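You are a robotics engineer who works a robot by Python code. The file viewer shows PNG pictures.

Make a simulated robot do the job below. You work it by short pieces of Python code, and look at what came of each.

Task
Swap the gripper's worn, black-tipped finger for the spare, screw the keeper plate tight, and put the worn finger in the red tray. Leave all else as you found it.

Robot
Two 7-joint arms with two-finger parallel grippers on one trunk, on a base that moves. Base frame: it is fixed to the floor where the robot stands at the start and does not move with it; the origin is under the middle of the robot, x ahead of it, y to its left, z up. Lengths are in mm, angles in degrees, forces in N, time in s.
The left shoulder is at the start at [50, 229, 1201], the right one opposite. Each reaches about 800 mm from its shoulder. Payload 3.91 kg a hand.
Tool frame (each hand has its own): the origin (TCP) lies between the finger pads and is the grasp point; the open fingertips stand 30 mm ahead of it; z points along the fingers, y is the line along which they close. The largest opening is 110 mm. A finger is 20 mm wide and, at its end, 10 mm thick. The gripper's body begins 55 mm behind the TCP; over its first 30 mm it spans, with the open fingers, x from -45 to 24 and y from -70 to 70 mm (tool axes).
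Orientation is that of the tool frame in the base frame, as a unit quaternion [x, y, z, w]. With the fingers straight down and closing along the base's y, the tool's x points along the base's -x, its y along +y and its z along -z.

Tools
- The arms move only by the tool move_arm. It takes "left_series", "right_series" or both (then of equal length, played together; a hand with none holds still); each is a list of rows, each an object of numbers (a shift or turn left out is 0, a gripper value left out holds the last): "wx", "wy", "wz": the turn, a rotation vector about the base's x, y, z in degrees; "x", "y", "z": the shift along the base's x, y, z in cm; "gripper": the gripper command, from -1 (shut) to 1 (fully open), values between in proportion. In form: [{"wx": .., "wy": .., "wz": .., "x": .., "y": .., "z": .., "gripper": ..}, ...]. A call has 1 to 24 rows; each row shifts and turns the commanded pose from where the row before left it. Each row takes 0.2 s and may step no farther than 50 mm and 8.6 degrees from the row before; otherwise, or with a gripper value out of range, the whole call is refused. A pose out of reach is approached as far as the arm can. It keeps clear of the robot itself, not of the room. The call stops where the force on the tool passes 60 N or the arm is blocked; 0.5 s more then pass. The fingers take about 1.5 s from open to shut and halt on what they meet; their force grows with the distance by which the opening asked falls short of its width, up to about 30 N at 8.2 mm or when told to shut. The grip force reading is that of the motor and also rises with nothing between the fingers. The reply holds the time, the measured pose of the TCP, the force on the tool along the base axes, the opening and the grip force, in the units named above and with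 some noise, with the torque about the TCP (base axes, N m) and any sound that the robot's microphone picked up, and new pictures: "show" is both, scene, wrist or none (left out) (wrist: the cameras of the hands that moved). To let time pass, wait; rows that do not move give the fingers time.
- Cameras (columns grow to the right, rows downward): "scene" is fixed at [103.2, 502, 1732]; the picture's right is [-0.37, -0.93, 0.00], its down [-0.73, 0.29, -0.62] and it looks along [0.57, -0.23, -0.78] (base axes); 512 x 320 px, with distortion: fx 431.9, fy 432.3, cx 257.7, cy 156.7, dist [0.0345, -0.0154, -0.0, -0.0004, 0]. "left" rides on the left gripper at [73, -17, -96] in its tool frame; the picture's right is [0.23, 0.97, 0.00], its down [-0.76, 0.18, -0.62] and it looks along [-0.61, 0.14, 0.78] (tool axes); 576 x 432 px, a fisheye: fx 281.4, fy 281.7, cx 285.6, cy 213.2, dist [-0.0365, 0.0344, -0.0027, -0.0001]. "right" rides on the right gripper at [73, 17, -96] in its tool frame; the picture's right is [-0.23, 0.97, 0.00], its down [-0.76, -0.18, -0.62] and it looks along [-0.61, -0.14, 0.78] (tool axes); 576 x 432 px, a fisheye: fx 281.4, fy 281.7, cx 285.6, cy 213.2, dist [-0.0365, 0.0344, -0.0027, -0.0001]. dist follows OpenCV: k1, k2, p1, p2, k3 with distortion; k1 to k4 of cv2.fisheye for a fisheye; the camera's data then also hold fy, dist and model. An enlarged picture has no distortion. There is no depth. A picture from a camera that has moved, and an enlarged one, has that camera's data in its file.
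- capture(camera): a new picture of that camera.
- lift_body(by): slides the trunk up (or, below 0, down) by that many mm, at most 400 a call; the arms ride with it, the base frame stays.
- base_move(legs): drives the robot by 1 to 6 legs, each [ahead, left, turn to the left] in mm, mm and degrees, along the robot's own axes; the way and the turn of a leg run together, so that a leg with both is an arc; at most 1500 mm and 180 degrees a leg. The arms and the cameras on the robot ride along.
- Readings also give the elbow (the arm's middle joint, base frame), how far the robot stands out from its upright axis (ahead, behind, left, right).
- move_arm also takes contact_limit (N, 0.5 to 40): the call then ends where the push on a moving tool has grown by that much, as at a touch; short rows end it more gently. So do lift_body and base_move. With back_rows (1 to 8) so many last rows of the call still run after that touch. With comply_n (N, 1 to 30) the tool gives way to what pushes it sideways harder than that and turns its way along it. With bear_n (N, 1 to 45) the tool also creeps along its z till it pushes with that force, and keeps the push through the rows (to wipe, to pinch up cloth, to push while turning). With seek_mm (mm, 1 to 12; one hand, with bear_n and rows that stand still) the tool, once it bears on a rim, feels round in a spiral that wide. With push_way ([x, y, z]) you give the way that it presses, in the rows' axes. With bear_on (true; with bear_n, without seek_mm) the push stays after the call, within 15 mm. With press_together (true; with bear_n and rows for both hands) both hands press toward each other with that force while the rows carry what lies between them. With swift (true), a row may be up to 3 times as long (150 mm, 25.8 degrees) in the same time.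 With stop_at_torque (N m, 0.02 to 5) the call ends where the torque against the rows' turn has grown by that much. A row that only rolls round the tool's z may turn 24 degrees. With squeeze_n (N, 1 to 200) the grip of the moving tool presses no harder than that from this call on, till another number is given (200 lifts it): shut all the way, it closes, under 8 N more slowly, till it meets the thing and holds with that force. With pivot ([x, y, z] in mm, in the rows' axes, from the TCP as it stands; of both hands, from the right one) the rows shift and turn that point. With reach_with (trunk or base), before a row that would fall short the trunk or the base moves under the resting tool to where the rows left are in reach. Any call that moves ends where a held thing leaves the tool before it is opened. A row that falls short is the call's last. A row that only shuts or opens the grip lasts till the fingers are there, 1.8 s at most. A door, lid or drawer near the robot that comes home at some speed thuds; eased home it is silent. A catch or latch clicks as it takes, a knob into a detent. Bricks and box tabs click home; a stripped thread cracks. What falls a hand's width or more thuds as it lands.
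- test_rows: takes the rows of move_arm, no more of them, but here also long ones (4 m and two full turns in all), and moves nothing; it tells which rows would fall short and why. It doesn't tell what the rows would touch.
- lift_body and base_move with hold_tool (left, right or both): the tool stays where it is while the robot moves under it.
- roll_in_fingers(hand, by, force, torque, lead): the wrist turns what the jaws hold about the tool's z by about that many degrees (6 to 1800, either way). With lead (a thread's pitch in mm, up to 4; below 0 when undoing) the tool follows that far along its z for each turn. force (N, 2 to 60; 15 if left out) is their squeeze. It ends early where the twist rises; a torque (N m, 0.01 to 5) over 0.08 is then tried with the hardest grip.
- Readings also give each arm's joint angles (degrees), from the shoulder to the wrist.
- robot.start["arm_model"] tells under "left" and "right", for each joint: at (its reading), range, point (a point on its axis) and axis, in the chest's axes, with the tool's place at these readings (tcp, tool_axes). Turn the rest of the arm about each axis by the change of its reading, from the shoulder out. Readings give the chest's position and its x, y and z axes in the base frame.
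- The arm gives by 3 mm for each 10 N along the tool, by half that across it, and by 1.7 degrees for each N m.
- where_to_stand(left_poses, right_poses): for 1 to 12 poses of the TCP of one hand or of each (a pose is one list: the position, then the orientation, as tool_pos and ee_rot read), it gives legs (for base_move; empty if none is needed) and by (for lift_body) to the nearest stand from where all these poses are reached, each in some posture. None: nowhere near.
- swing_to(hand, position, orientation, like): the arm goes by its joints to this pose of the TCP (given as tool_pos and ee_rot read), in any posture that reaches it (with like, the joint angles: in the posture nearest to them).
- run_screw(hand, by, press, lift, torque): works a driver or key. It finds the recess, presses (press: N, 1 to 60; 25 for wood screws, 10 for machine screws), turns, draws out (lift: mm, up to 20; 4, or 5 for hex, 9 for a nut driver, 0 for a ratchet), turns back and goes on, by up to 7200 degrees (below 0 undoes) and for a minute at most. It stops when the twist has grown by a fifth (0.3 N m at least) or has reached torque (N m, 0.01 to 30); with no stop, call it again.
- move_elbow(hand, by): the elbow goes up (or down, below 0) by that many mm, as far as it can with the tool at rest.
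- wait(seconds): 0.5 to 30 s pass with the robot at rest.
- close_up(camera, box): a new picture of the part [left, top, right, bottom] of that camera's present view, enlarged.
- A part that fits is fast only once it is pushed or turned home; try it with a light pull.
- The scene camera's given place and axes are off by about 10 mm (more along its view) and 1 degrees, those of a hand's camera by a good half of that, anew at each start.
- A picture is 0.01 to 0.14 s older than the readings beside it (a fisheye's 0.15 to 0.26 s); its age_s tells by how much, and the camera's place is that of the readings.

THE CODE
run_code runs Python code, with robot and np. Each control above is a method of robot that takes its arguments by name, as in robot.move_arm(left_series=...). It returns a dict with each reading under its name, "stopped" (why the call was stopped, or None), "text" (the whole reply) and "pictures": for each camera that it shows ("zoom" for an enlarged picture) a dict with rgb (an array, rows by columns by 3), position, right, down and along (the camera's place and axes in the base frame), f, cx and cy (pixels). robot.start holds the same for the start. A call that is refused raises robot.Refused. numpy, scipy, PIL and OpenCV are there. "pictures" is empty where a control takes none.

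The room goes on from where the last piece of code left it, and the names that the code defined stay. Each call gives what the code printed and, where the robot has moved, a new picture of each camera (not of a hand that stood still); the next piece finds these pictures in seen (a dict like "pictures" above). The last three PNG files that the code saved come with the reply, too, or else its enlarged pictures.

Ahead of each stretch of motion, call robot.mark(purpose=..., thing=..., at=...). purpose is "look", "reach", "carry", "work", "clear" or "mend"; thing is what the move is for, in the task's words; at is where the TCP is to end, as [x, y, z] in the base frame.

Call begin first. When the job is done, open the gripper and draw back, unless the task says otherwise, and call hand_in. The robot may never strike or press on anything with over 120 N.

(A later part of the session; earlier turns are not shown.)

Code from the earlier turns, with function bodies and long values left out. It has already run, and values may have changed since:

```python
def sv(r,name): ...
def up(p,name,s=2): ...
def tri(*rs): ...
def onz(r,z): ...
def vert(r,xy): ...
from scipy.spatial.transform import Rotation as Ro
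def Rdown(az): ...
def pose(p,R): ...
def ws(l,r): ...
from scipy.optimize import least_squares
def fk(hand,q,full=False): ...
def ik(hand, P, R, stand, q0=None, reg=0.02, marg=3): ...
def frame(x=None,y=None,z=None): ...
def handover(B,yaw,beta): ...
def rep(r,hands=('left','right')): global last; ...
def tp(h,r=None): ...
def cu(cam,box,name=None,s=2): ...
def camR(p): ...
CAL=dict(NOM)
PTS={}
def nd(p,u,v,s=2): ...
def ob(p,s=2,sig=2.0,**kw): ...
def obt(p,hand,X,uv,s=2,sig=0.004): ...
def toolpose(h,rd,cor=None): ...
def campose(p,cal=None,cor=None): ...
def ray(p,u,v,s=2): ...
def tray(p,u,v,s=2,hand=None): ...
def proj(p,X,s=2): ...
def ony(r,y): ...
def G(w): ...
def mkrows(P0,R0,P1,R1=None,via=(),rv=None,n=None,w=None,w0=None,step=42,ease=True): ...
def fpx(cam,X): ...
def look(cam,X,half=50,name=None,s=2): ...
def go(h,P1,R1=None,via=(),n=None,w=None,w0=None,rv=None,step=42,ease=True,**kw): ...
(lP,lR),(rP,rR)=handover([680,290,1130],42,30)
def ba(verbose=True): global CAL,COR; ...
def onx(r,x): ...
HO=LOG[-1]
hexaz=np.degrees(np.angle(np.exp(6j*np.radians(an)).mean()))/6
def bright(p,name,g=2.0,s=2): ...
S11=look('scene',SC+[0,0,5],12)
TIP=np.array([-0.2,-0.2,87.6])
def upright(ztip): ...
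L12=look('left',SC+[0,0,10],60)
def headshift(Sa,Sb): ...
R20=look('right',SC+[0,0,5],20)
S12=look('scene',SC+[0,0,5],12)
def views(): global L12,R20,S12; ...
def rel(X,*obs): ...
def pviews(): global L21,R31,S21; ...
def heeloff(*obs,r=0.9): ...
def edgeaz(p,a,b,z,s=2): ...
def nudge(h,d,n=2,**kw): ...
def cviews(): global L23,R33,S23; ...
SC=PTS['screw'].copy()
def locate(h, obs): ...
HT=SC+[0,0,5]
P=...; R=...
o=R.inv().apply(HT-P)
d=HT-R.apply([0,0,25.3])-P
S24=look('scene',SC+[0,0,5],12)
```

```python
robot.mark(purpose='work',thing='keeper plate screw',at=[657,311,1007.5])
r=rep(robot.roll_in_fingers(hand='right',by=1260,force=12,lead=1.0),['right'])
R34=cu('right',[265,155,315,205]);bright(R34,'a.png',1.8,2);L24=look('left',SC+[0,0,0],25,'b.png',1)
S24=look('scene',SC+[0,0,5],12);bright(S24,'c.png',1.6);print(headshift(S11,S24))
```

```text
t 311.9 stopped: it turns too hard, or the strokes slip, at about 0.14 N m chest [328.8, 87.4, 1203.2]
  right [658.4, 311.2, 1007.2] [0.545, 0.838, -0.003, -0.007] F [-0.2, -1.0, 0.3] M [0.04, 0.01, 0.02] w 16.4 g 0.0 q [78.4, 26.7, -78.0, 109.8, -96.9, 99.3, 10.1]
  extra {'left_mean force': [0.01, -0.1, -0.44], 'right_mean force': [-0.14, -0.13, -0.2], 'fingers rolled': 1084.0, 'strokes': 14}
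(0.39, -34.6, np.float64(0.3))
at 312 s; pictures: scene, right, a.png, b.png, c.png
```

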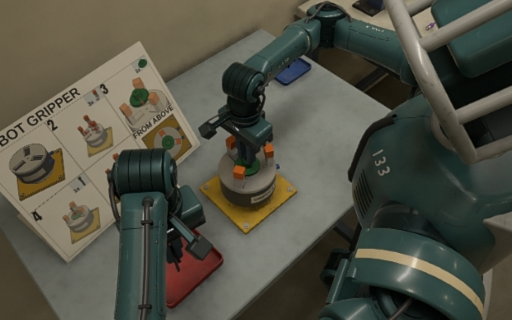

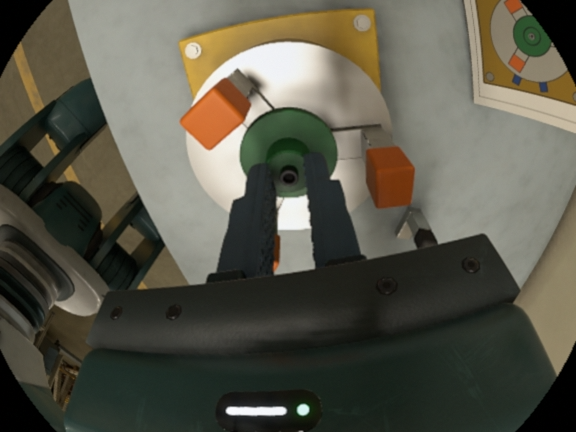

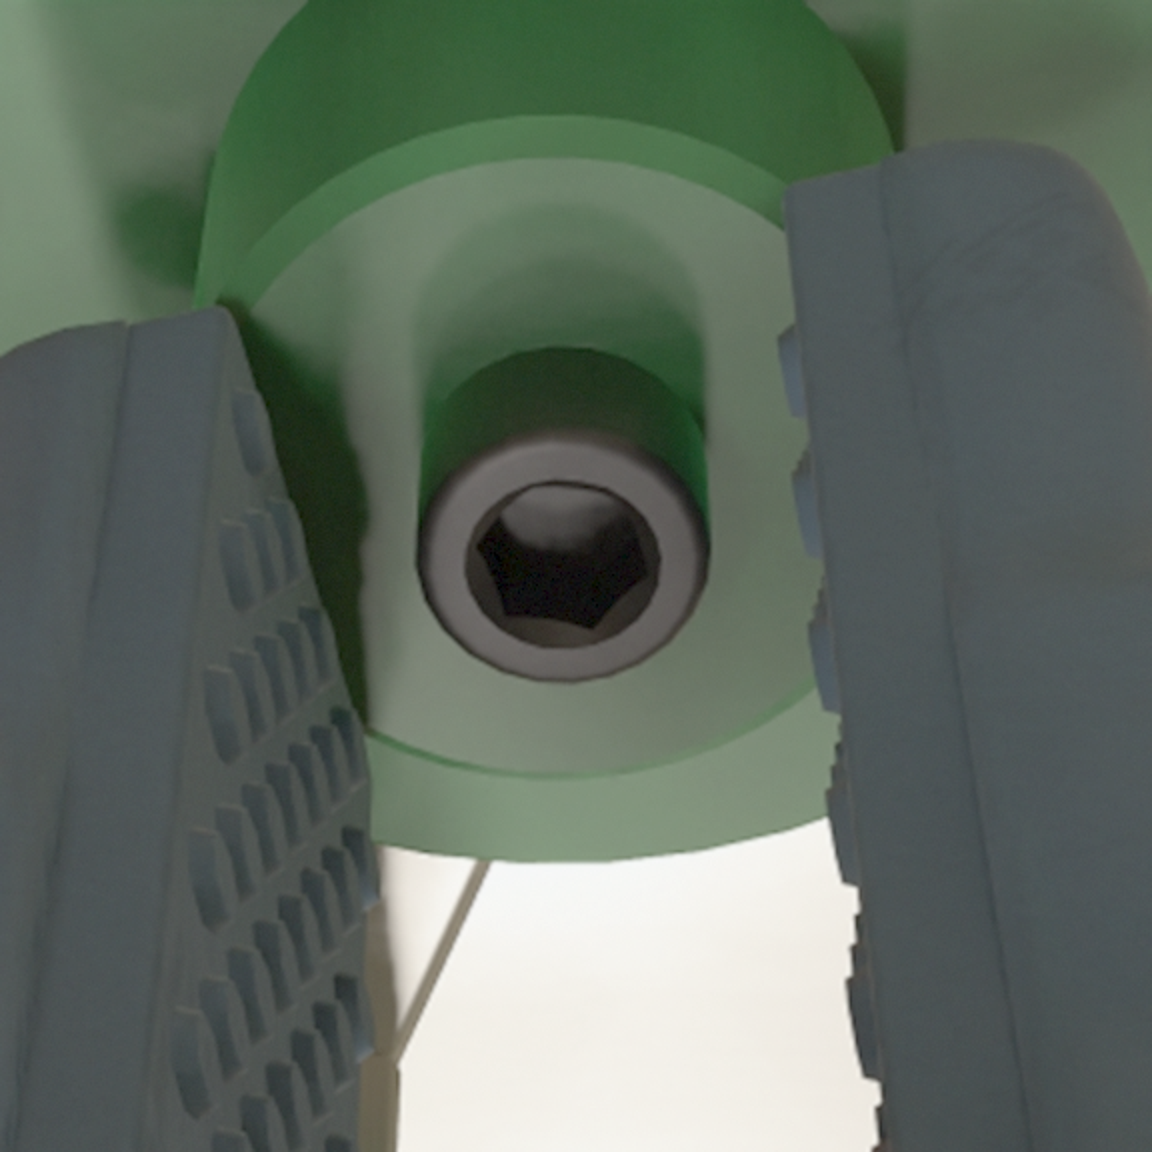

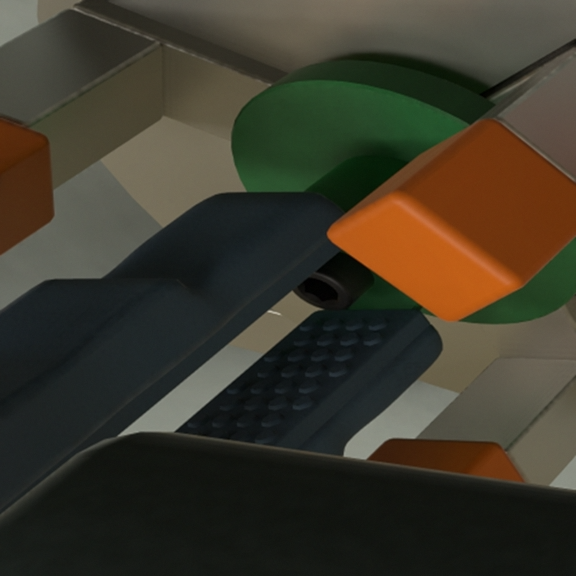

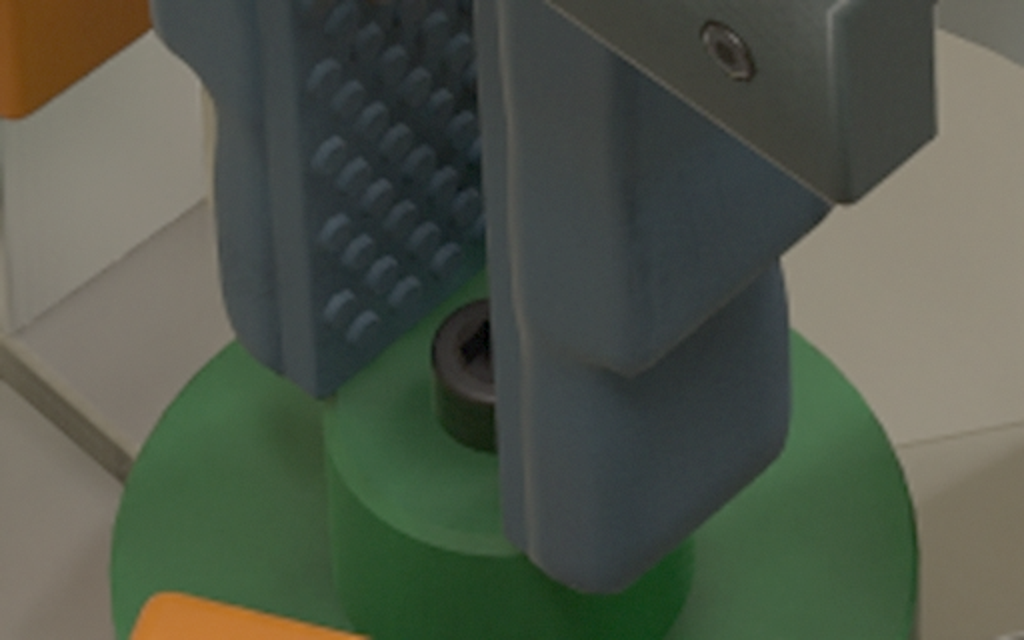

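```python
def hexang(p,uvs,s=2,z=None):
    vs=[]
    for uv in uvs: o,d=ray(p,*uv,s);vs.append(o+d*((z or SC[2]-0.3)-o[2])/d[2])
    vs=np.array(vs);e=np.diff(vs,axis=0);an=np.arctan2(e[:,1],e[:,0]);dd=vs[3]-vs[0]
    return round(np.degrees(np.angle(np.exp(6j*an).mean()))/6,1),round((np.degrees(np.arctan2(dd[1],dd[0]))+30)%60-30,1)
hx=hexang(R34,[(477,546),(506,617),(593,629),(648,568)]);print(hx,'originally',hexaz)
az=np.mean(hx);RLs=Rdown(az);tg=SC+[0,0,6]-RLs.apply(TIP)
PL,RL=tp('left');P,R=tp('right')
rowsR=[dict(z=1.0),dict(z=2.4)]+mkrows(P+[0,0,34],R,[779,179,1091],rR,via=[[675,292,1075]],n=10,w=45)+[dict(z=0)]*9
rowsL=[dict(z=0)]*5+mkrows(PL,RL,tg+[0,0,16],RLs,via=[[560,405,1130],np.r_[tg[:2]+[-12,12],1118]],n=10)+[dict(z=-0.9),dict(z=-0.5),dict(z=-0.2)]+[dict(z=0)]*3
t=robot.test_rows(left_series=rowsL,right_series=rowsR);print(t['text'])
if 'every row' in t['text']:
    robot.mark(purpose='carry',thing='hex key to the keeper plate screw',at=[float(x) for x in tg])
    r=rep(robot.move_arm(left_series=rowsL,right_series=rowsR));print(tg)
    views();print(headshift(S11,S12))
```

```text
(np.float64(2.0), np.float64(2.8)) originally -20.708448662458185
every row is in reach
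t 316.2 stopped: None chest [328.8, 87.4, 1203.1]
  left [657.6, 312.5, 1076.7] [-0.021, 1.0, 0.0, -0.001] F [-0.8, 0.8, -0.6] M [0.0, 0.04, 0.01] w 4.5 g 30.4 q [95.7, 5.5, -84.7, 92.1, 96.0, -95.6, 46.7]
  right [778.3, 177.4, 1092.6] [0.35, 0.793, 0.203, -0.455] F [0.1, 0.6, 0.0] M [0.0, -0.02, 0.02] w 45.5 g 0.1 q [51.5, 78.4, -49.6, 110.2, -41.5, 67.6, -70.0]
  extra {'left_mean force': [0.31, 0.04, -0.04], 'right_mean force': [0.32, 0.28, -0.04], "left joints allow a turn about the tool's z of": [220.0, -160.0], "right joints allow a turn about the tool's z of": [240.0, -120.0]}
[ 656.69699886  311.09800985 1076.81376513]
(0.99, 0.1, np.float64(0.0))
at 316 s; pictures: scene, right, left, a.png, b.png, c.png
```

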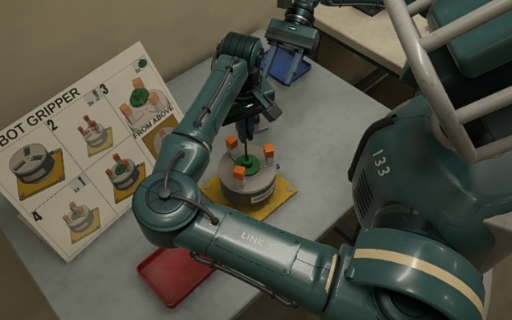

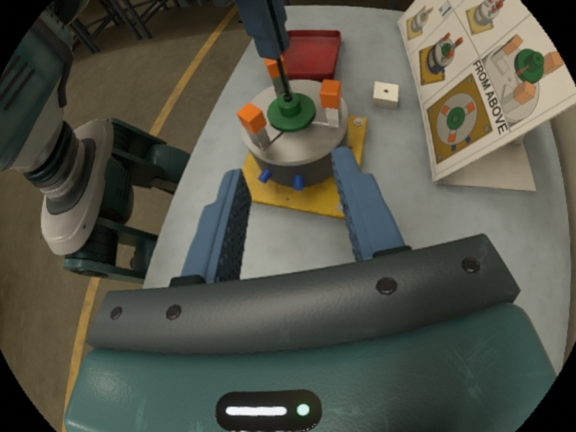

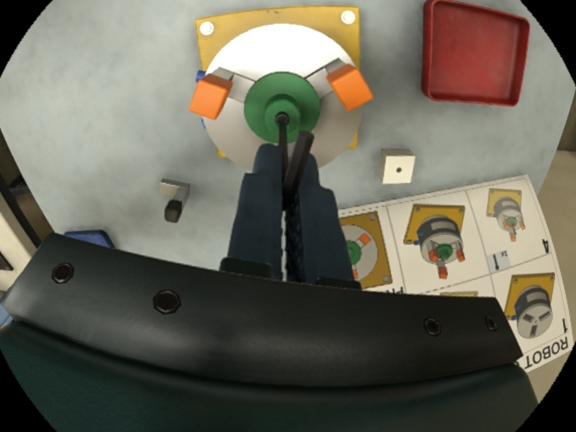

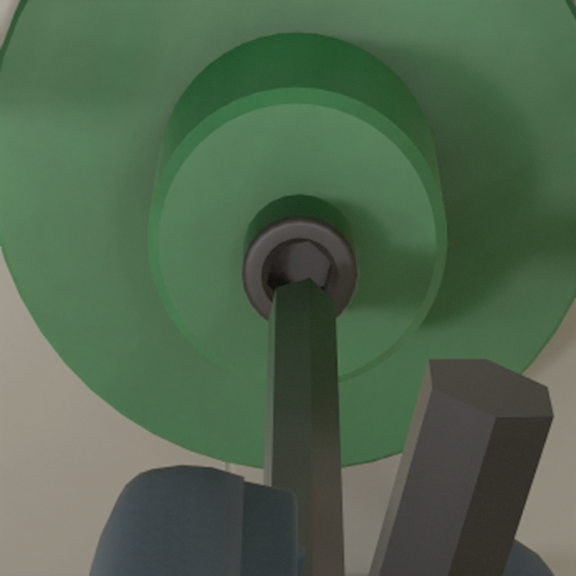

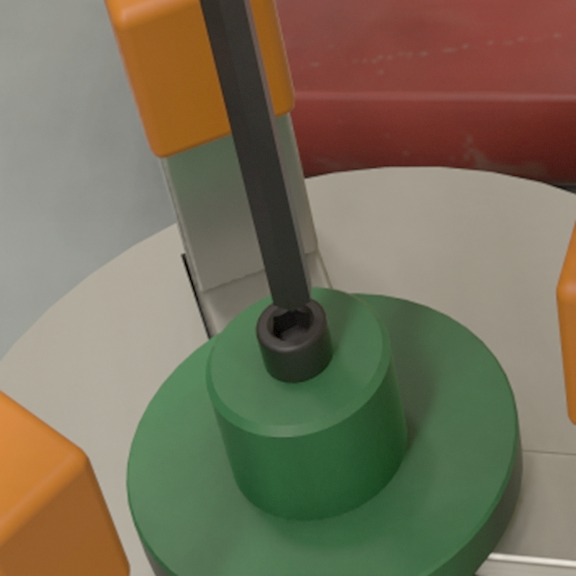

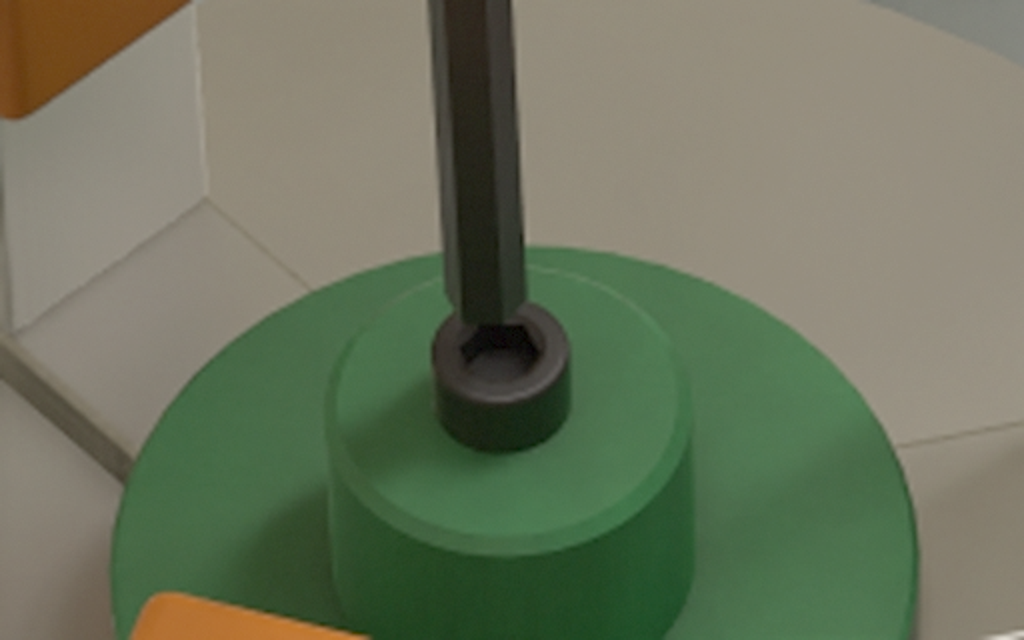

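```python
off,e=rel(SC,(L12,1,(300,273),(299,314)),(R20,1,(292,325),(291,294)),(S12,2,(501,351),(486,297)));print(off,e)
robot.mark(purpose='work',thing='keeper plate screw',at=[657,311,1068])
r=rep(robot.move_arm(left_series=[dict(x=float(-off[0]/10),y=float(-off[1]/10),z=float(-(off[2]-2)/10)),dict(z=0)]),['left'])
r=rep(robot.move_arm(left_series=[dict(z=0)]*6,bear_n=6),['left'])
views()
```

```text
[1.07 0.4  5.48] [0.34, 0.2, 0.29]
t 316.7 stopped: None chest [328.8, 87.5, 1203.1]
  left [655.4, 310.9, 1075.1] [-0.021, 1.0, 0.0, 0.0] F [-0.6, -0.5, -1.1] M [0.01, 0.0, 0.01] w 4.5 g 30.3 q [95.4, 5.6, -84.9, 92.6, 95.7, -95.4, 47.1]
  extra {"left joints allow a turn about the tool's z of": [220.0, -160.0]}
t 318.1 stopped: None chest [328.4, 87.3, 1203.1]
  left [655.4, 310.5, 1068.6] [-0.021, 1.0, 0.0, 0.001] F [0.0, 0.1, 4.9] M [0.02, 0.01, 0.02] w 4.5 g 29.3 q [94.9, 5.7, -85.3, 92.8, 95.1, -94.9, 47.1]
  extra {'left_mean force': [0.09, 0.23, 3.15], 'right_mean force': [0.35, -0.04, 0.3], "left joints allow a turn about the tool's z of": [220.0, -120.0]}
at 318 s; pictures: scene, left, a.png, b.png, c.png
```

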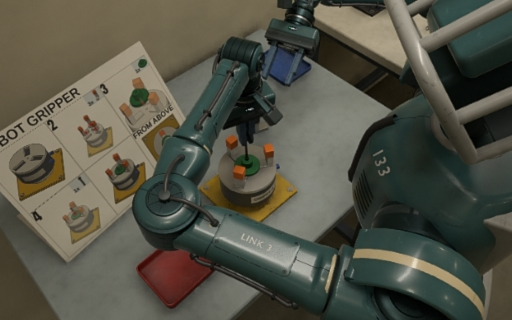

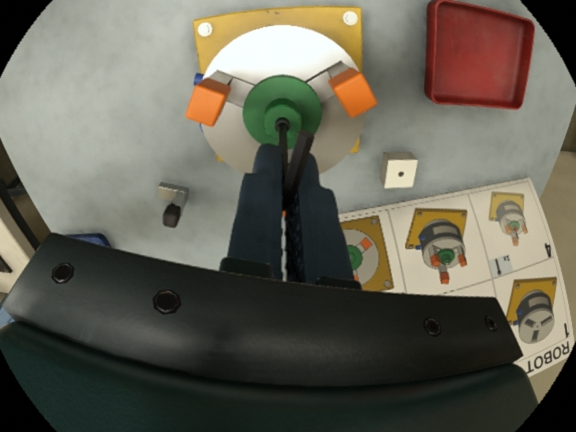

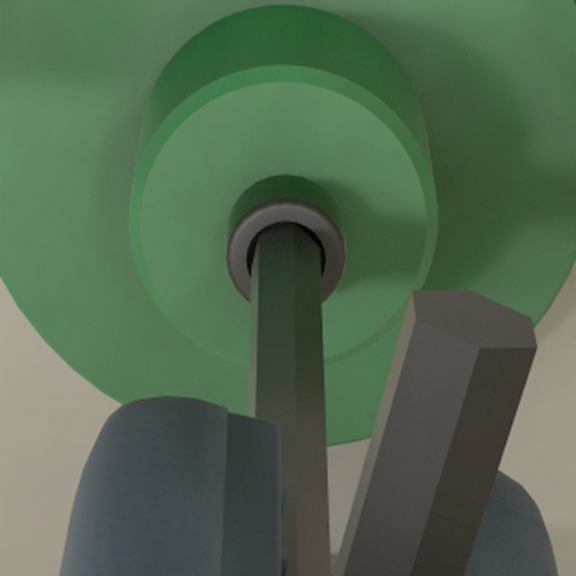

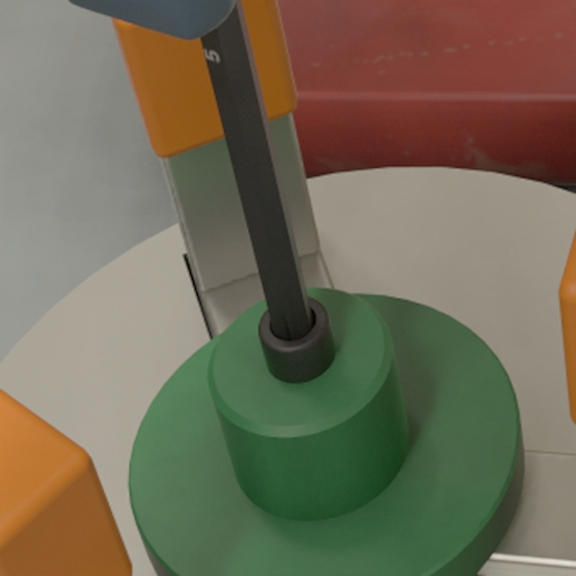

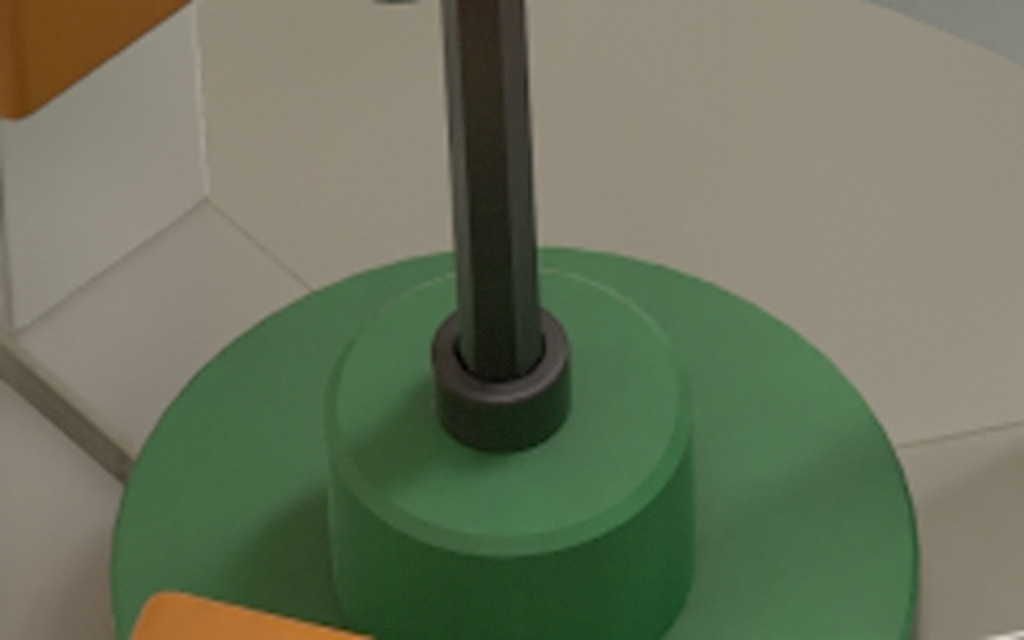

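```python
def azof(h):
    P,R=tp(h);return round(float(np.degrees(np.arctan2(*R.apply([-1,0,0])[[1,0]]))),1)
print(onx(tray(L12,286,256,1),-0.3),azof('left'))
r=rep(robot.move_arm(left_series=[dict(wz=-2.5)]*24,bear_n=8,stop_at_torque=0.4),['left']);print(azof('left'));print(r['text'][-400:])
views()
```

```text
[-0.3 -0.3 83.5] 2.4
t 326.1 stopped: stopped in row 22 (left hand): the torque grew by the amount asked; the commanded pose is now the measured one chest [328.7, 87.4, 1203.0]
  left [656.4, 312.2, 1067.5] [0.397, 0.918, 0.003, 0.002] F [0.6, -0.7, 0.7] M [0.05, -0.09, 0.27] w 4.8 g 30.2 q [93.1, 5.7, -83.4, 92.9, 93.1, -96.7, -1.7]
  extra {"left joints allow a turn about the tool's z of": [170.0, -170.0], 'stopped in row 22 (left hand)': 'the torque grew by the amount asked; the commanded pose is now the measured one'}
-46.8
w a turn about the tool's z of: [170.0, -170.0]
trunk travel left (down, up): [-423.0, 80.0]
robot x, y, heading: [330.7, 87.0, 42.8]
stands out: [449.0, 295.0, 295.0, 595.0]
chest position: [328.7, 87.4, 1203.0]
chest axes: [[0.7355, 0.6775, 0.0], [-0.6775, 0.7355, 0.0], [0.0, 0.0, 1.0]]
stopped in row 22 (left hand): the torque grew by the amount asked; the commanded pose is now the measured one
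at 326 s; pictures: scene, left, a.png, b.png, c.png
```

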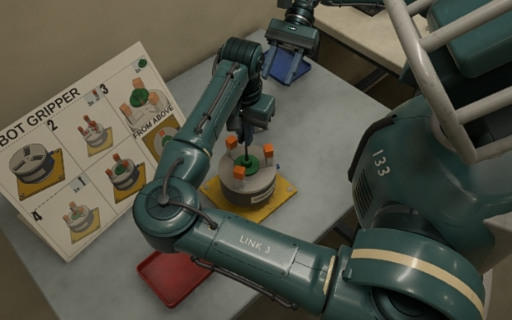

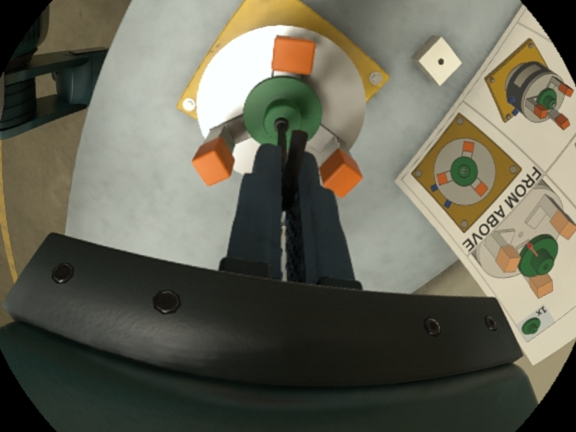

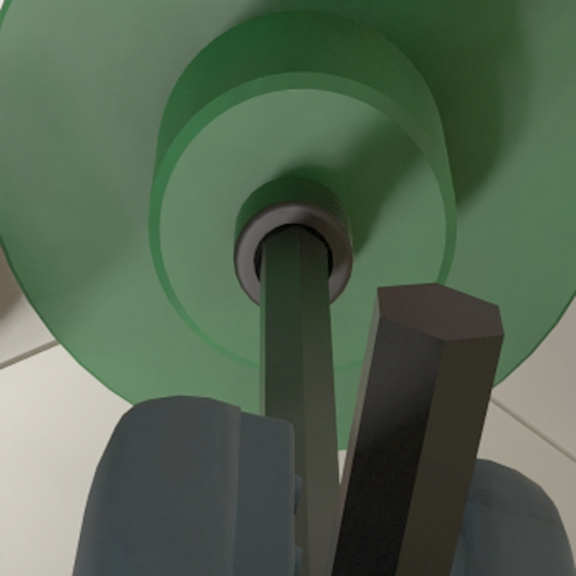

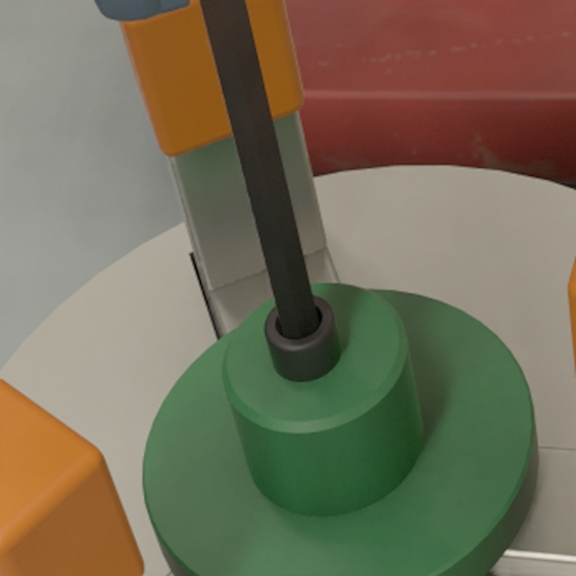

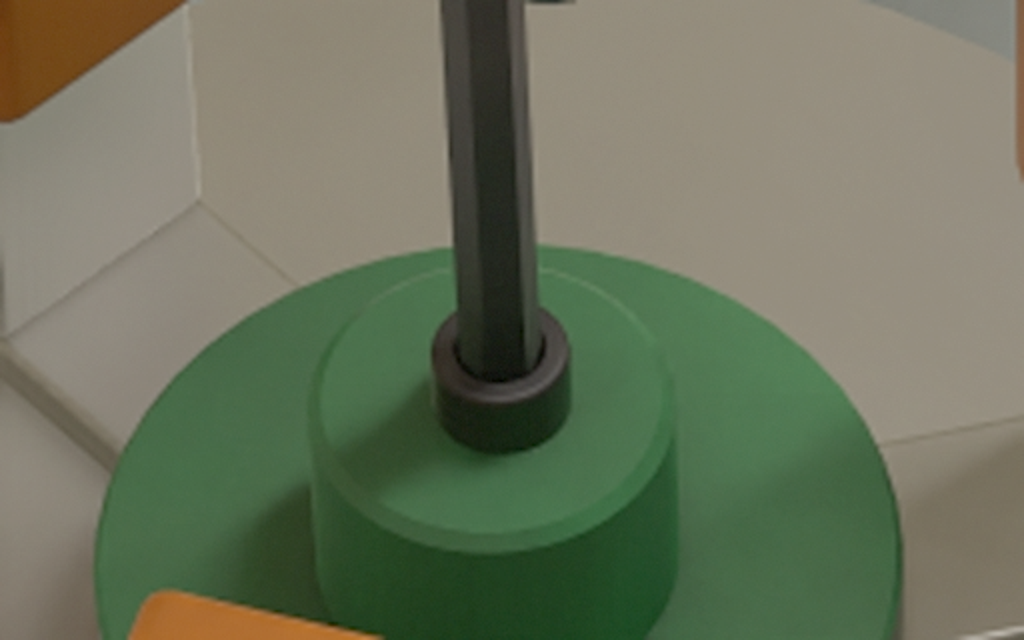

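```python
print('short end',onz(tray(L12,440,312,1),-4.2))
r=rep(robot.move_arm(left_series=[dict(wz=-2)]*7,bear_n=8),['left']);print(azof('left'))
views()
```

```text
short end [31.4 -2.2 -4.2]
t 327.9 stopped: None chest [328.2, 87.1, 1203.1]
  left [657.1, 311.3, 1068.1] [0.502, 0.865, 0.005, 0.001] F [-1.1, -0.7, 7.6] M [0.15, -0.13, 0.42] w 6.2 g 30.4 q [92.7, 5.5, -83.0, 92.8, 92.5, -97.1, -15.3]
  extra {"left joints allow a turn about the tool's z of": [150.0, -190.0]}
-60.3
at 328 s; pictures: scene, left, a.png, b.png, c.png
```

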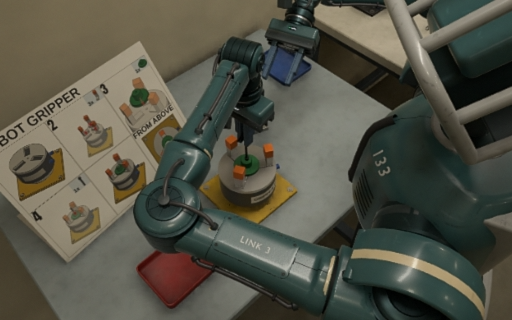

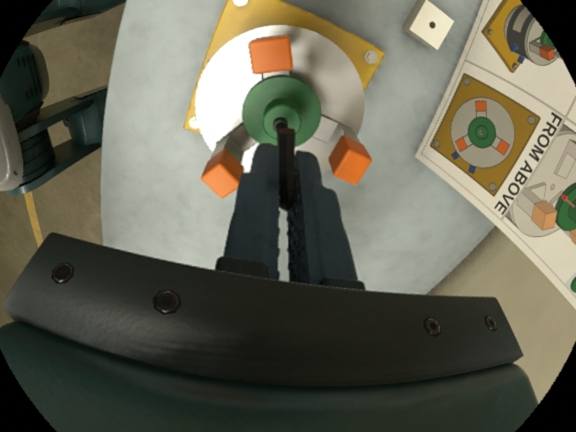

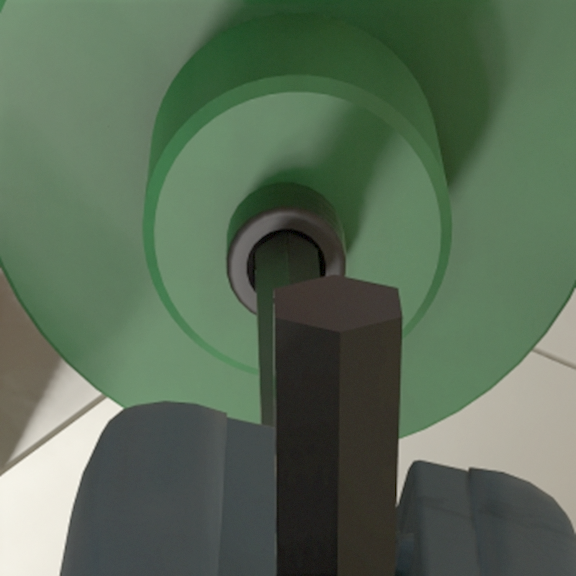

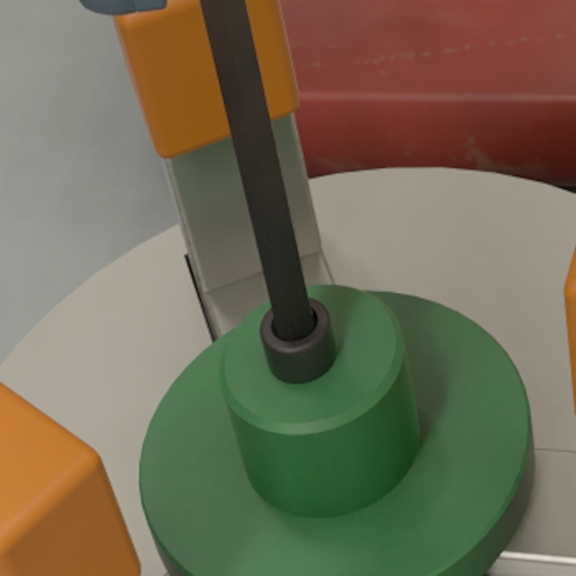

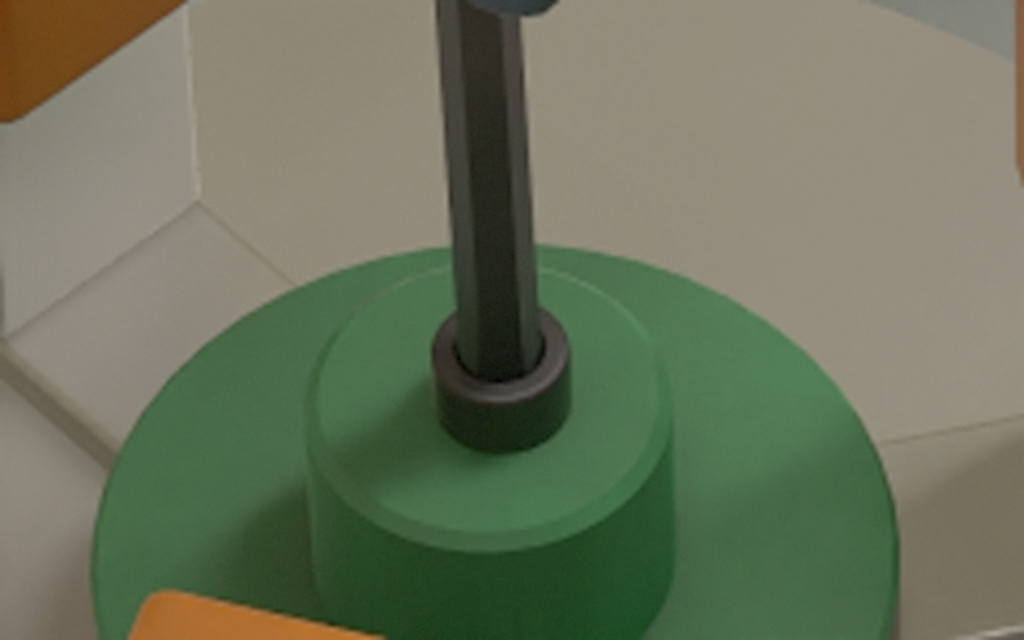

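```python
print('short end',onz(tray(L12,338,303,1),-4.2))
from scipy.ndimage import shift as nshift, gaussian_filter
def fine(Sa,Sb):
    def f(S):
        x=(S['rgb'].astype(float)/255)**2.2;return gaussian_filter(x,(1,1,0))
    a,b=f(Sa),f(Sb);yy,xx=np.mgrid[:320,:512]
    out=[]
    for name,m,ch in [('rim',(((xx-250.5)/31)**2+((yy-198)/13)**2<1)&(((xx-250.5)/27)**2+((yy-176)/19)**2>1),0),('foot',(abs(xx-250.5)<28)&(yy>208)&(yy<231),1)]:
        def res(p):
            bb=nshift(b[...,ch],(-p[1],-p[0]),order=3)[m];return (bb*p[2]+p[3]-a[...,ch][m])*100
        s=least_squares(res,[0.05,0.05,1,0],diff_step=0.1,x_scale=[1,1,1,.01]);out.append((name,(s.x[:2]).round(2),'mm down',round(s.x[1]/4.25,3)))
    return out
for i in range(2):
    S=look('scene',SC+[0,0,5],12);print(S['cx'],S['cy'],fine(S11,S))
```

```text
short end [31.1 -6.3 -4.2]
423.6 163.1 [('rim', array([0.34, 0.36]), 'mm down', np.float64(0.085)), ('foot', array([-0.13,  0.46]), 'mm down', np.float64(0.108))]
423.6 163.1 [('rim', array([0.31, 0.39]), 'mm down', np.float64(0.092)), ('foot', array([-0.09,  0.46]), 'mm down', np.float64(0.108))]
at 328 s; pictures: 347_zoom.png, 348_zoom.png
```

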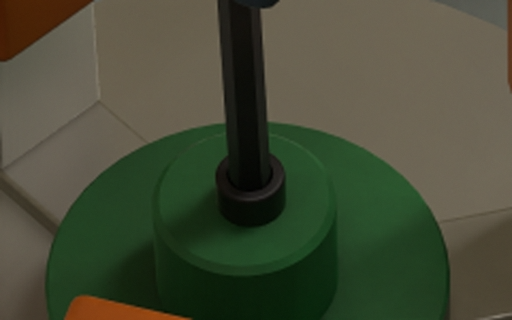

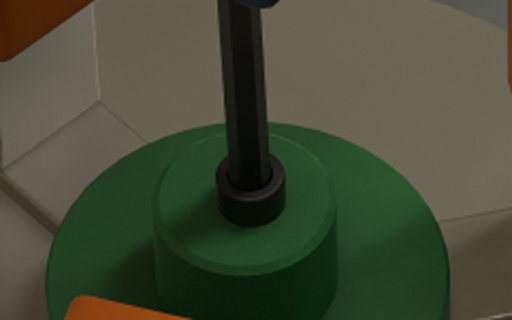

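```python
robot.mark(purpose='clear',thing='keeper plate screw',at=[657,311,1090])
r=rep(robot.move_arm(left_series=[dict(wz=4),dict(wz=4),dict(wz=4),dict(wz=3,z=0.1)]),['left']);print(azof('left'))
r=rep(robot.move_arm(left_series=[dict(z=0.3),dict(z=0.5),dict(z=0.7),dict(z=0.5),dict(z=0),dict(z=0)]),['left'])
L25=look('left',SC+[0,0,-12],90,'a.png');S25=cu('scene',[207,138,292,191],'c.png');L26=look('left',SC+[0,0,7],26);bright(L26,'b.png',1.6)
print(fine(S11,look('scene',SC+[0,0,5],12)))
```

```text
t 329.2 stopped: None chest [328.7, 87.3, 1203.0]
  left [656.6, 310.8, 1067.9] [0.392, 0.92, 0.002, 0.001] F [-0.3, -0.3, 4.4] M [-0.03, 0.01, 0.0] w 4.4 g 30.2 q [92.6, 5.5, -82.9, 92.9, 92.6, -97.3, -1.2]
  extra {"left joints allow a turn about the tool's z of": [170.0, -170.0]}
-46.2
t 330.4 stopped: None chest [328.8, 87.4, 1203.1]
  left [656.2, 312.5, 1084.8] [0.392, 0.92, 0.003, -0.001] F [0.5, 0.4, -0.8] M [0.01, 0.01, 0.0] w 4.4 g 29.9 q [94.1, 5.1, -81.4, 92.0, 94.1, -99.0, -1.3]
  extra {'left_mean force': [-0.34, -0.4, 0.28], 'right_mean force': [-0.04, -0.08, 0.28], "left joints allow a turn about the tool's z of": [170.0, -170.0]}
[('rim', array([0.14, 0.08]), 'mm down', np.float64(0.019)), ('foot', array([-0.22,  0.53]), 'mm down', np.float64(0.124))]
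at 330 s; pictures: scene, left, a.png, c.png, b.png
```

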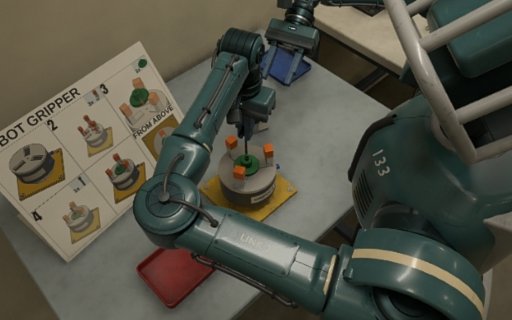

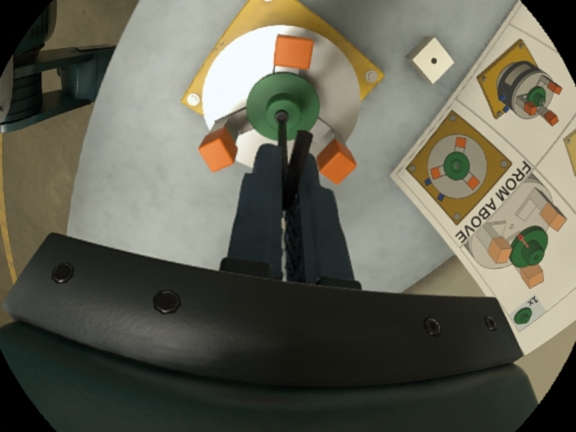

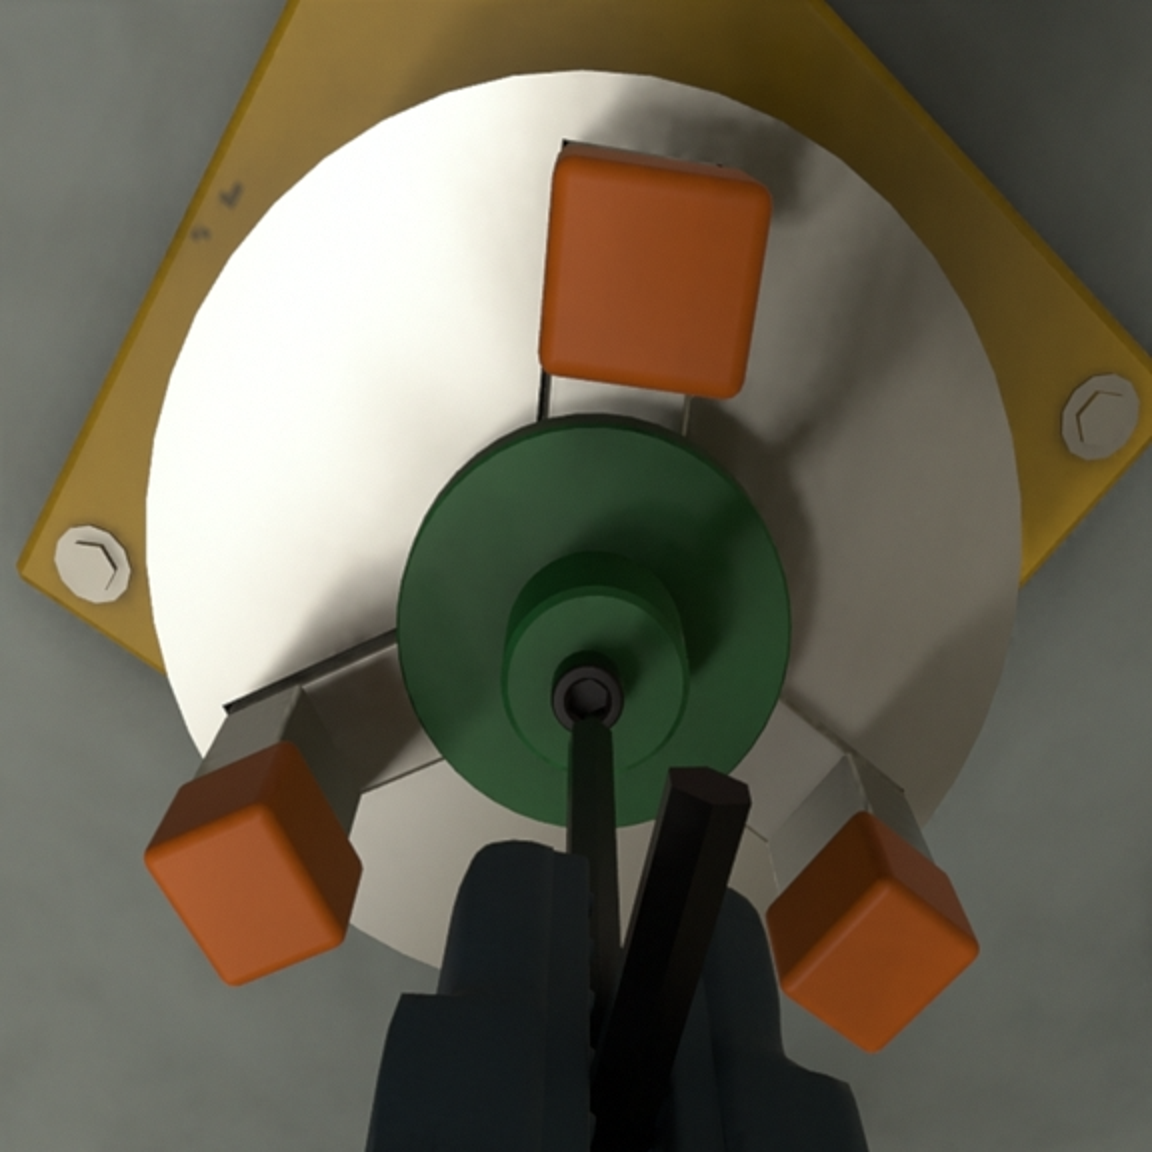

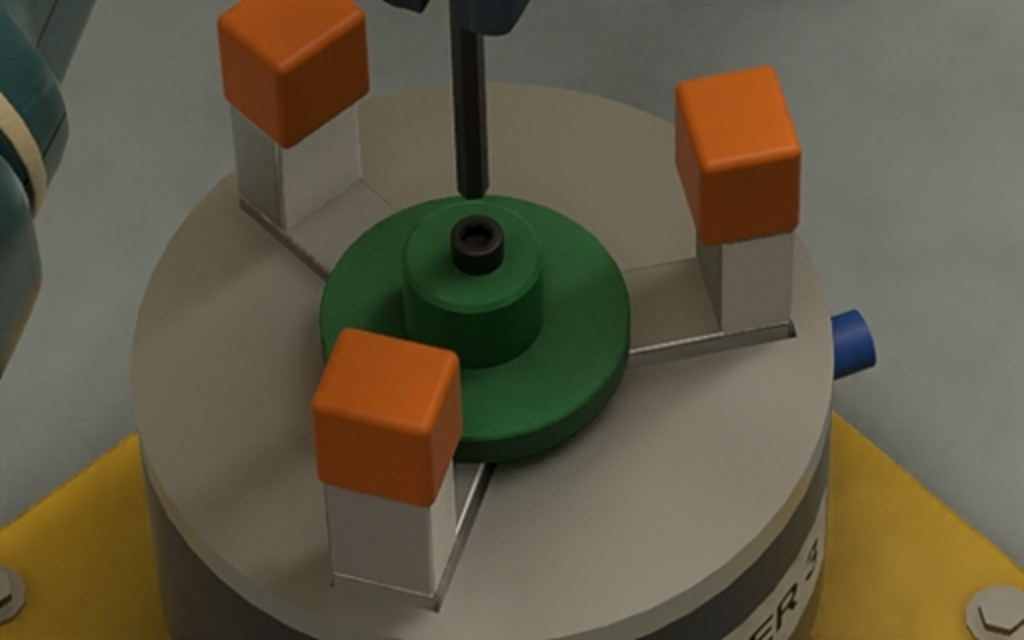

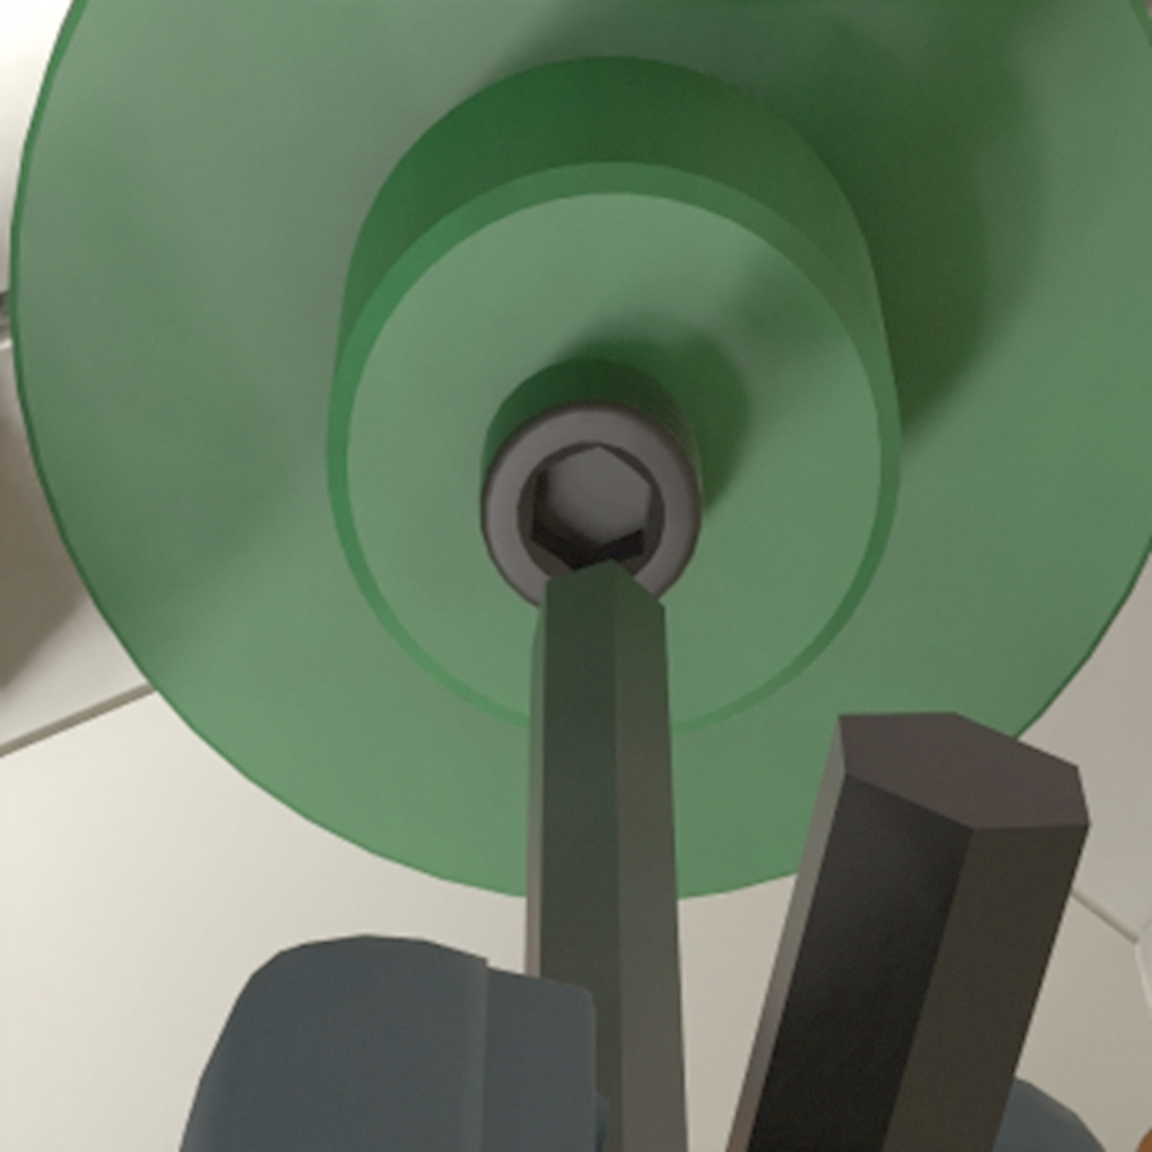

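```python
print('hex now',hexang(L26,[(534,539),(539,474),(599,446),(650,487),(642,552)]),'originally',round(hexaz,1))
tipL=onz(tray(L26,597,629),87.6);print('tip',tipL,'short',onz(tray(L26,963,770),-4.2))
LP,LR=tp('left',HO);RP,RR=tp('right',HO)
PL,RL=tp('left');P,R=tp('right')
rowsL=mkrows(PL,RL,LP,LR,via=[[664,305,1112]],n=12)+[dict(z=0)]*3
rowsR=[dict(z=0)]*6+mkrows(P,R,RP-RR.apply([0,0,22]),RR,n=6,w=22)+[dict(z=0)]*3
t=robot.test_rows(left_series=rowsL,right_series=rowsR);print(t['text'])
if 'every row' in t['text']:
    robot.mark(purpose='carry',thing='hex key',at=[float(x) for x in LP])
    r=rep(robot.move_arm(left_series=rowsL,right_series=rowsR))
    PL,RL=tp('left')
    R35=look('right',PL+RL.apply([8,0,45]),100,'a.png');L27=look('left',PL+RL.apply([5,-10,40]),65,'b.png')
    P,R=tp('right');print('tip in right',R.inv().apply(PL+RL.apply(tipL)-P),'B',R.inv().apply(PL+RL.apply([-1,0,-4.2])-P))
```

```text
hex now (np.float64(20.8), np.float64(21.3)) originally -20.7
tip [-0.8 -0.5 87.6] short [31.7 -0.6 -4.2]
every row is in reach
t 333.5 stopped: None chest [327.3, 88.4, 1203.5]
  left [682.0, 287.5, 1125.1] [-0.345, 0.902, -0.242, 0.097] F [-0.6, 0.3, -0.3] M [0.02, 0.03, -0.02] w 4.4 g 30.5 q [89.5, 14.7, -74.0, 100.4, 94.5, -75.6, 85.2]
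  right [726.6, 240.1, 1108.8] [0.351, 0.791, 0.202, -0.458] F [0.4, -0.2, -0.6] M [0.0, 0.01, -0.01] w 22.5 g 0.2 q [57.1, 67.6, -51.2, 116.0, -52.0, 61.2, -53.5]
  extra {'left_mean force': [0.06, -0.3, -0.42], 'right_mean force': [-0.02, 0.4, 0.15], "left joints allow a turn about the tool's z of": [250.0, -90.0], "right joints allow a turn about the tool's z of": [240.0, -130.0]}
tip in right [-41.01663733   0.155083    47.30409208] B [50.7786767  -0.25227432 48.29625264]
at 334 s; pictures: scene, right, left, a.png, b.png
```

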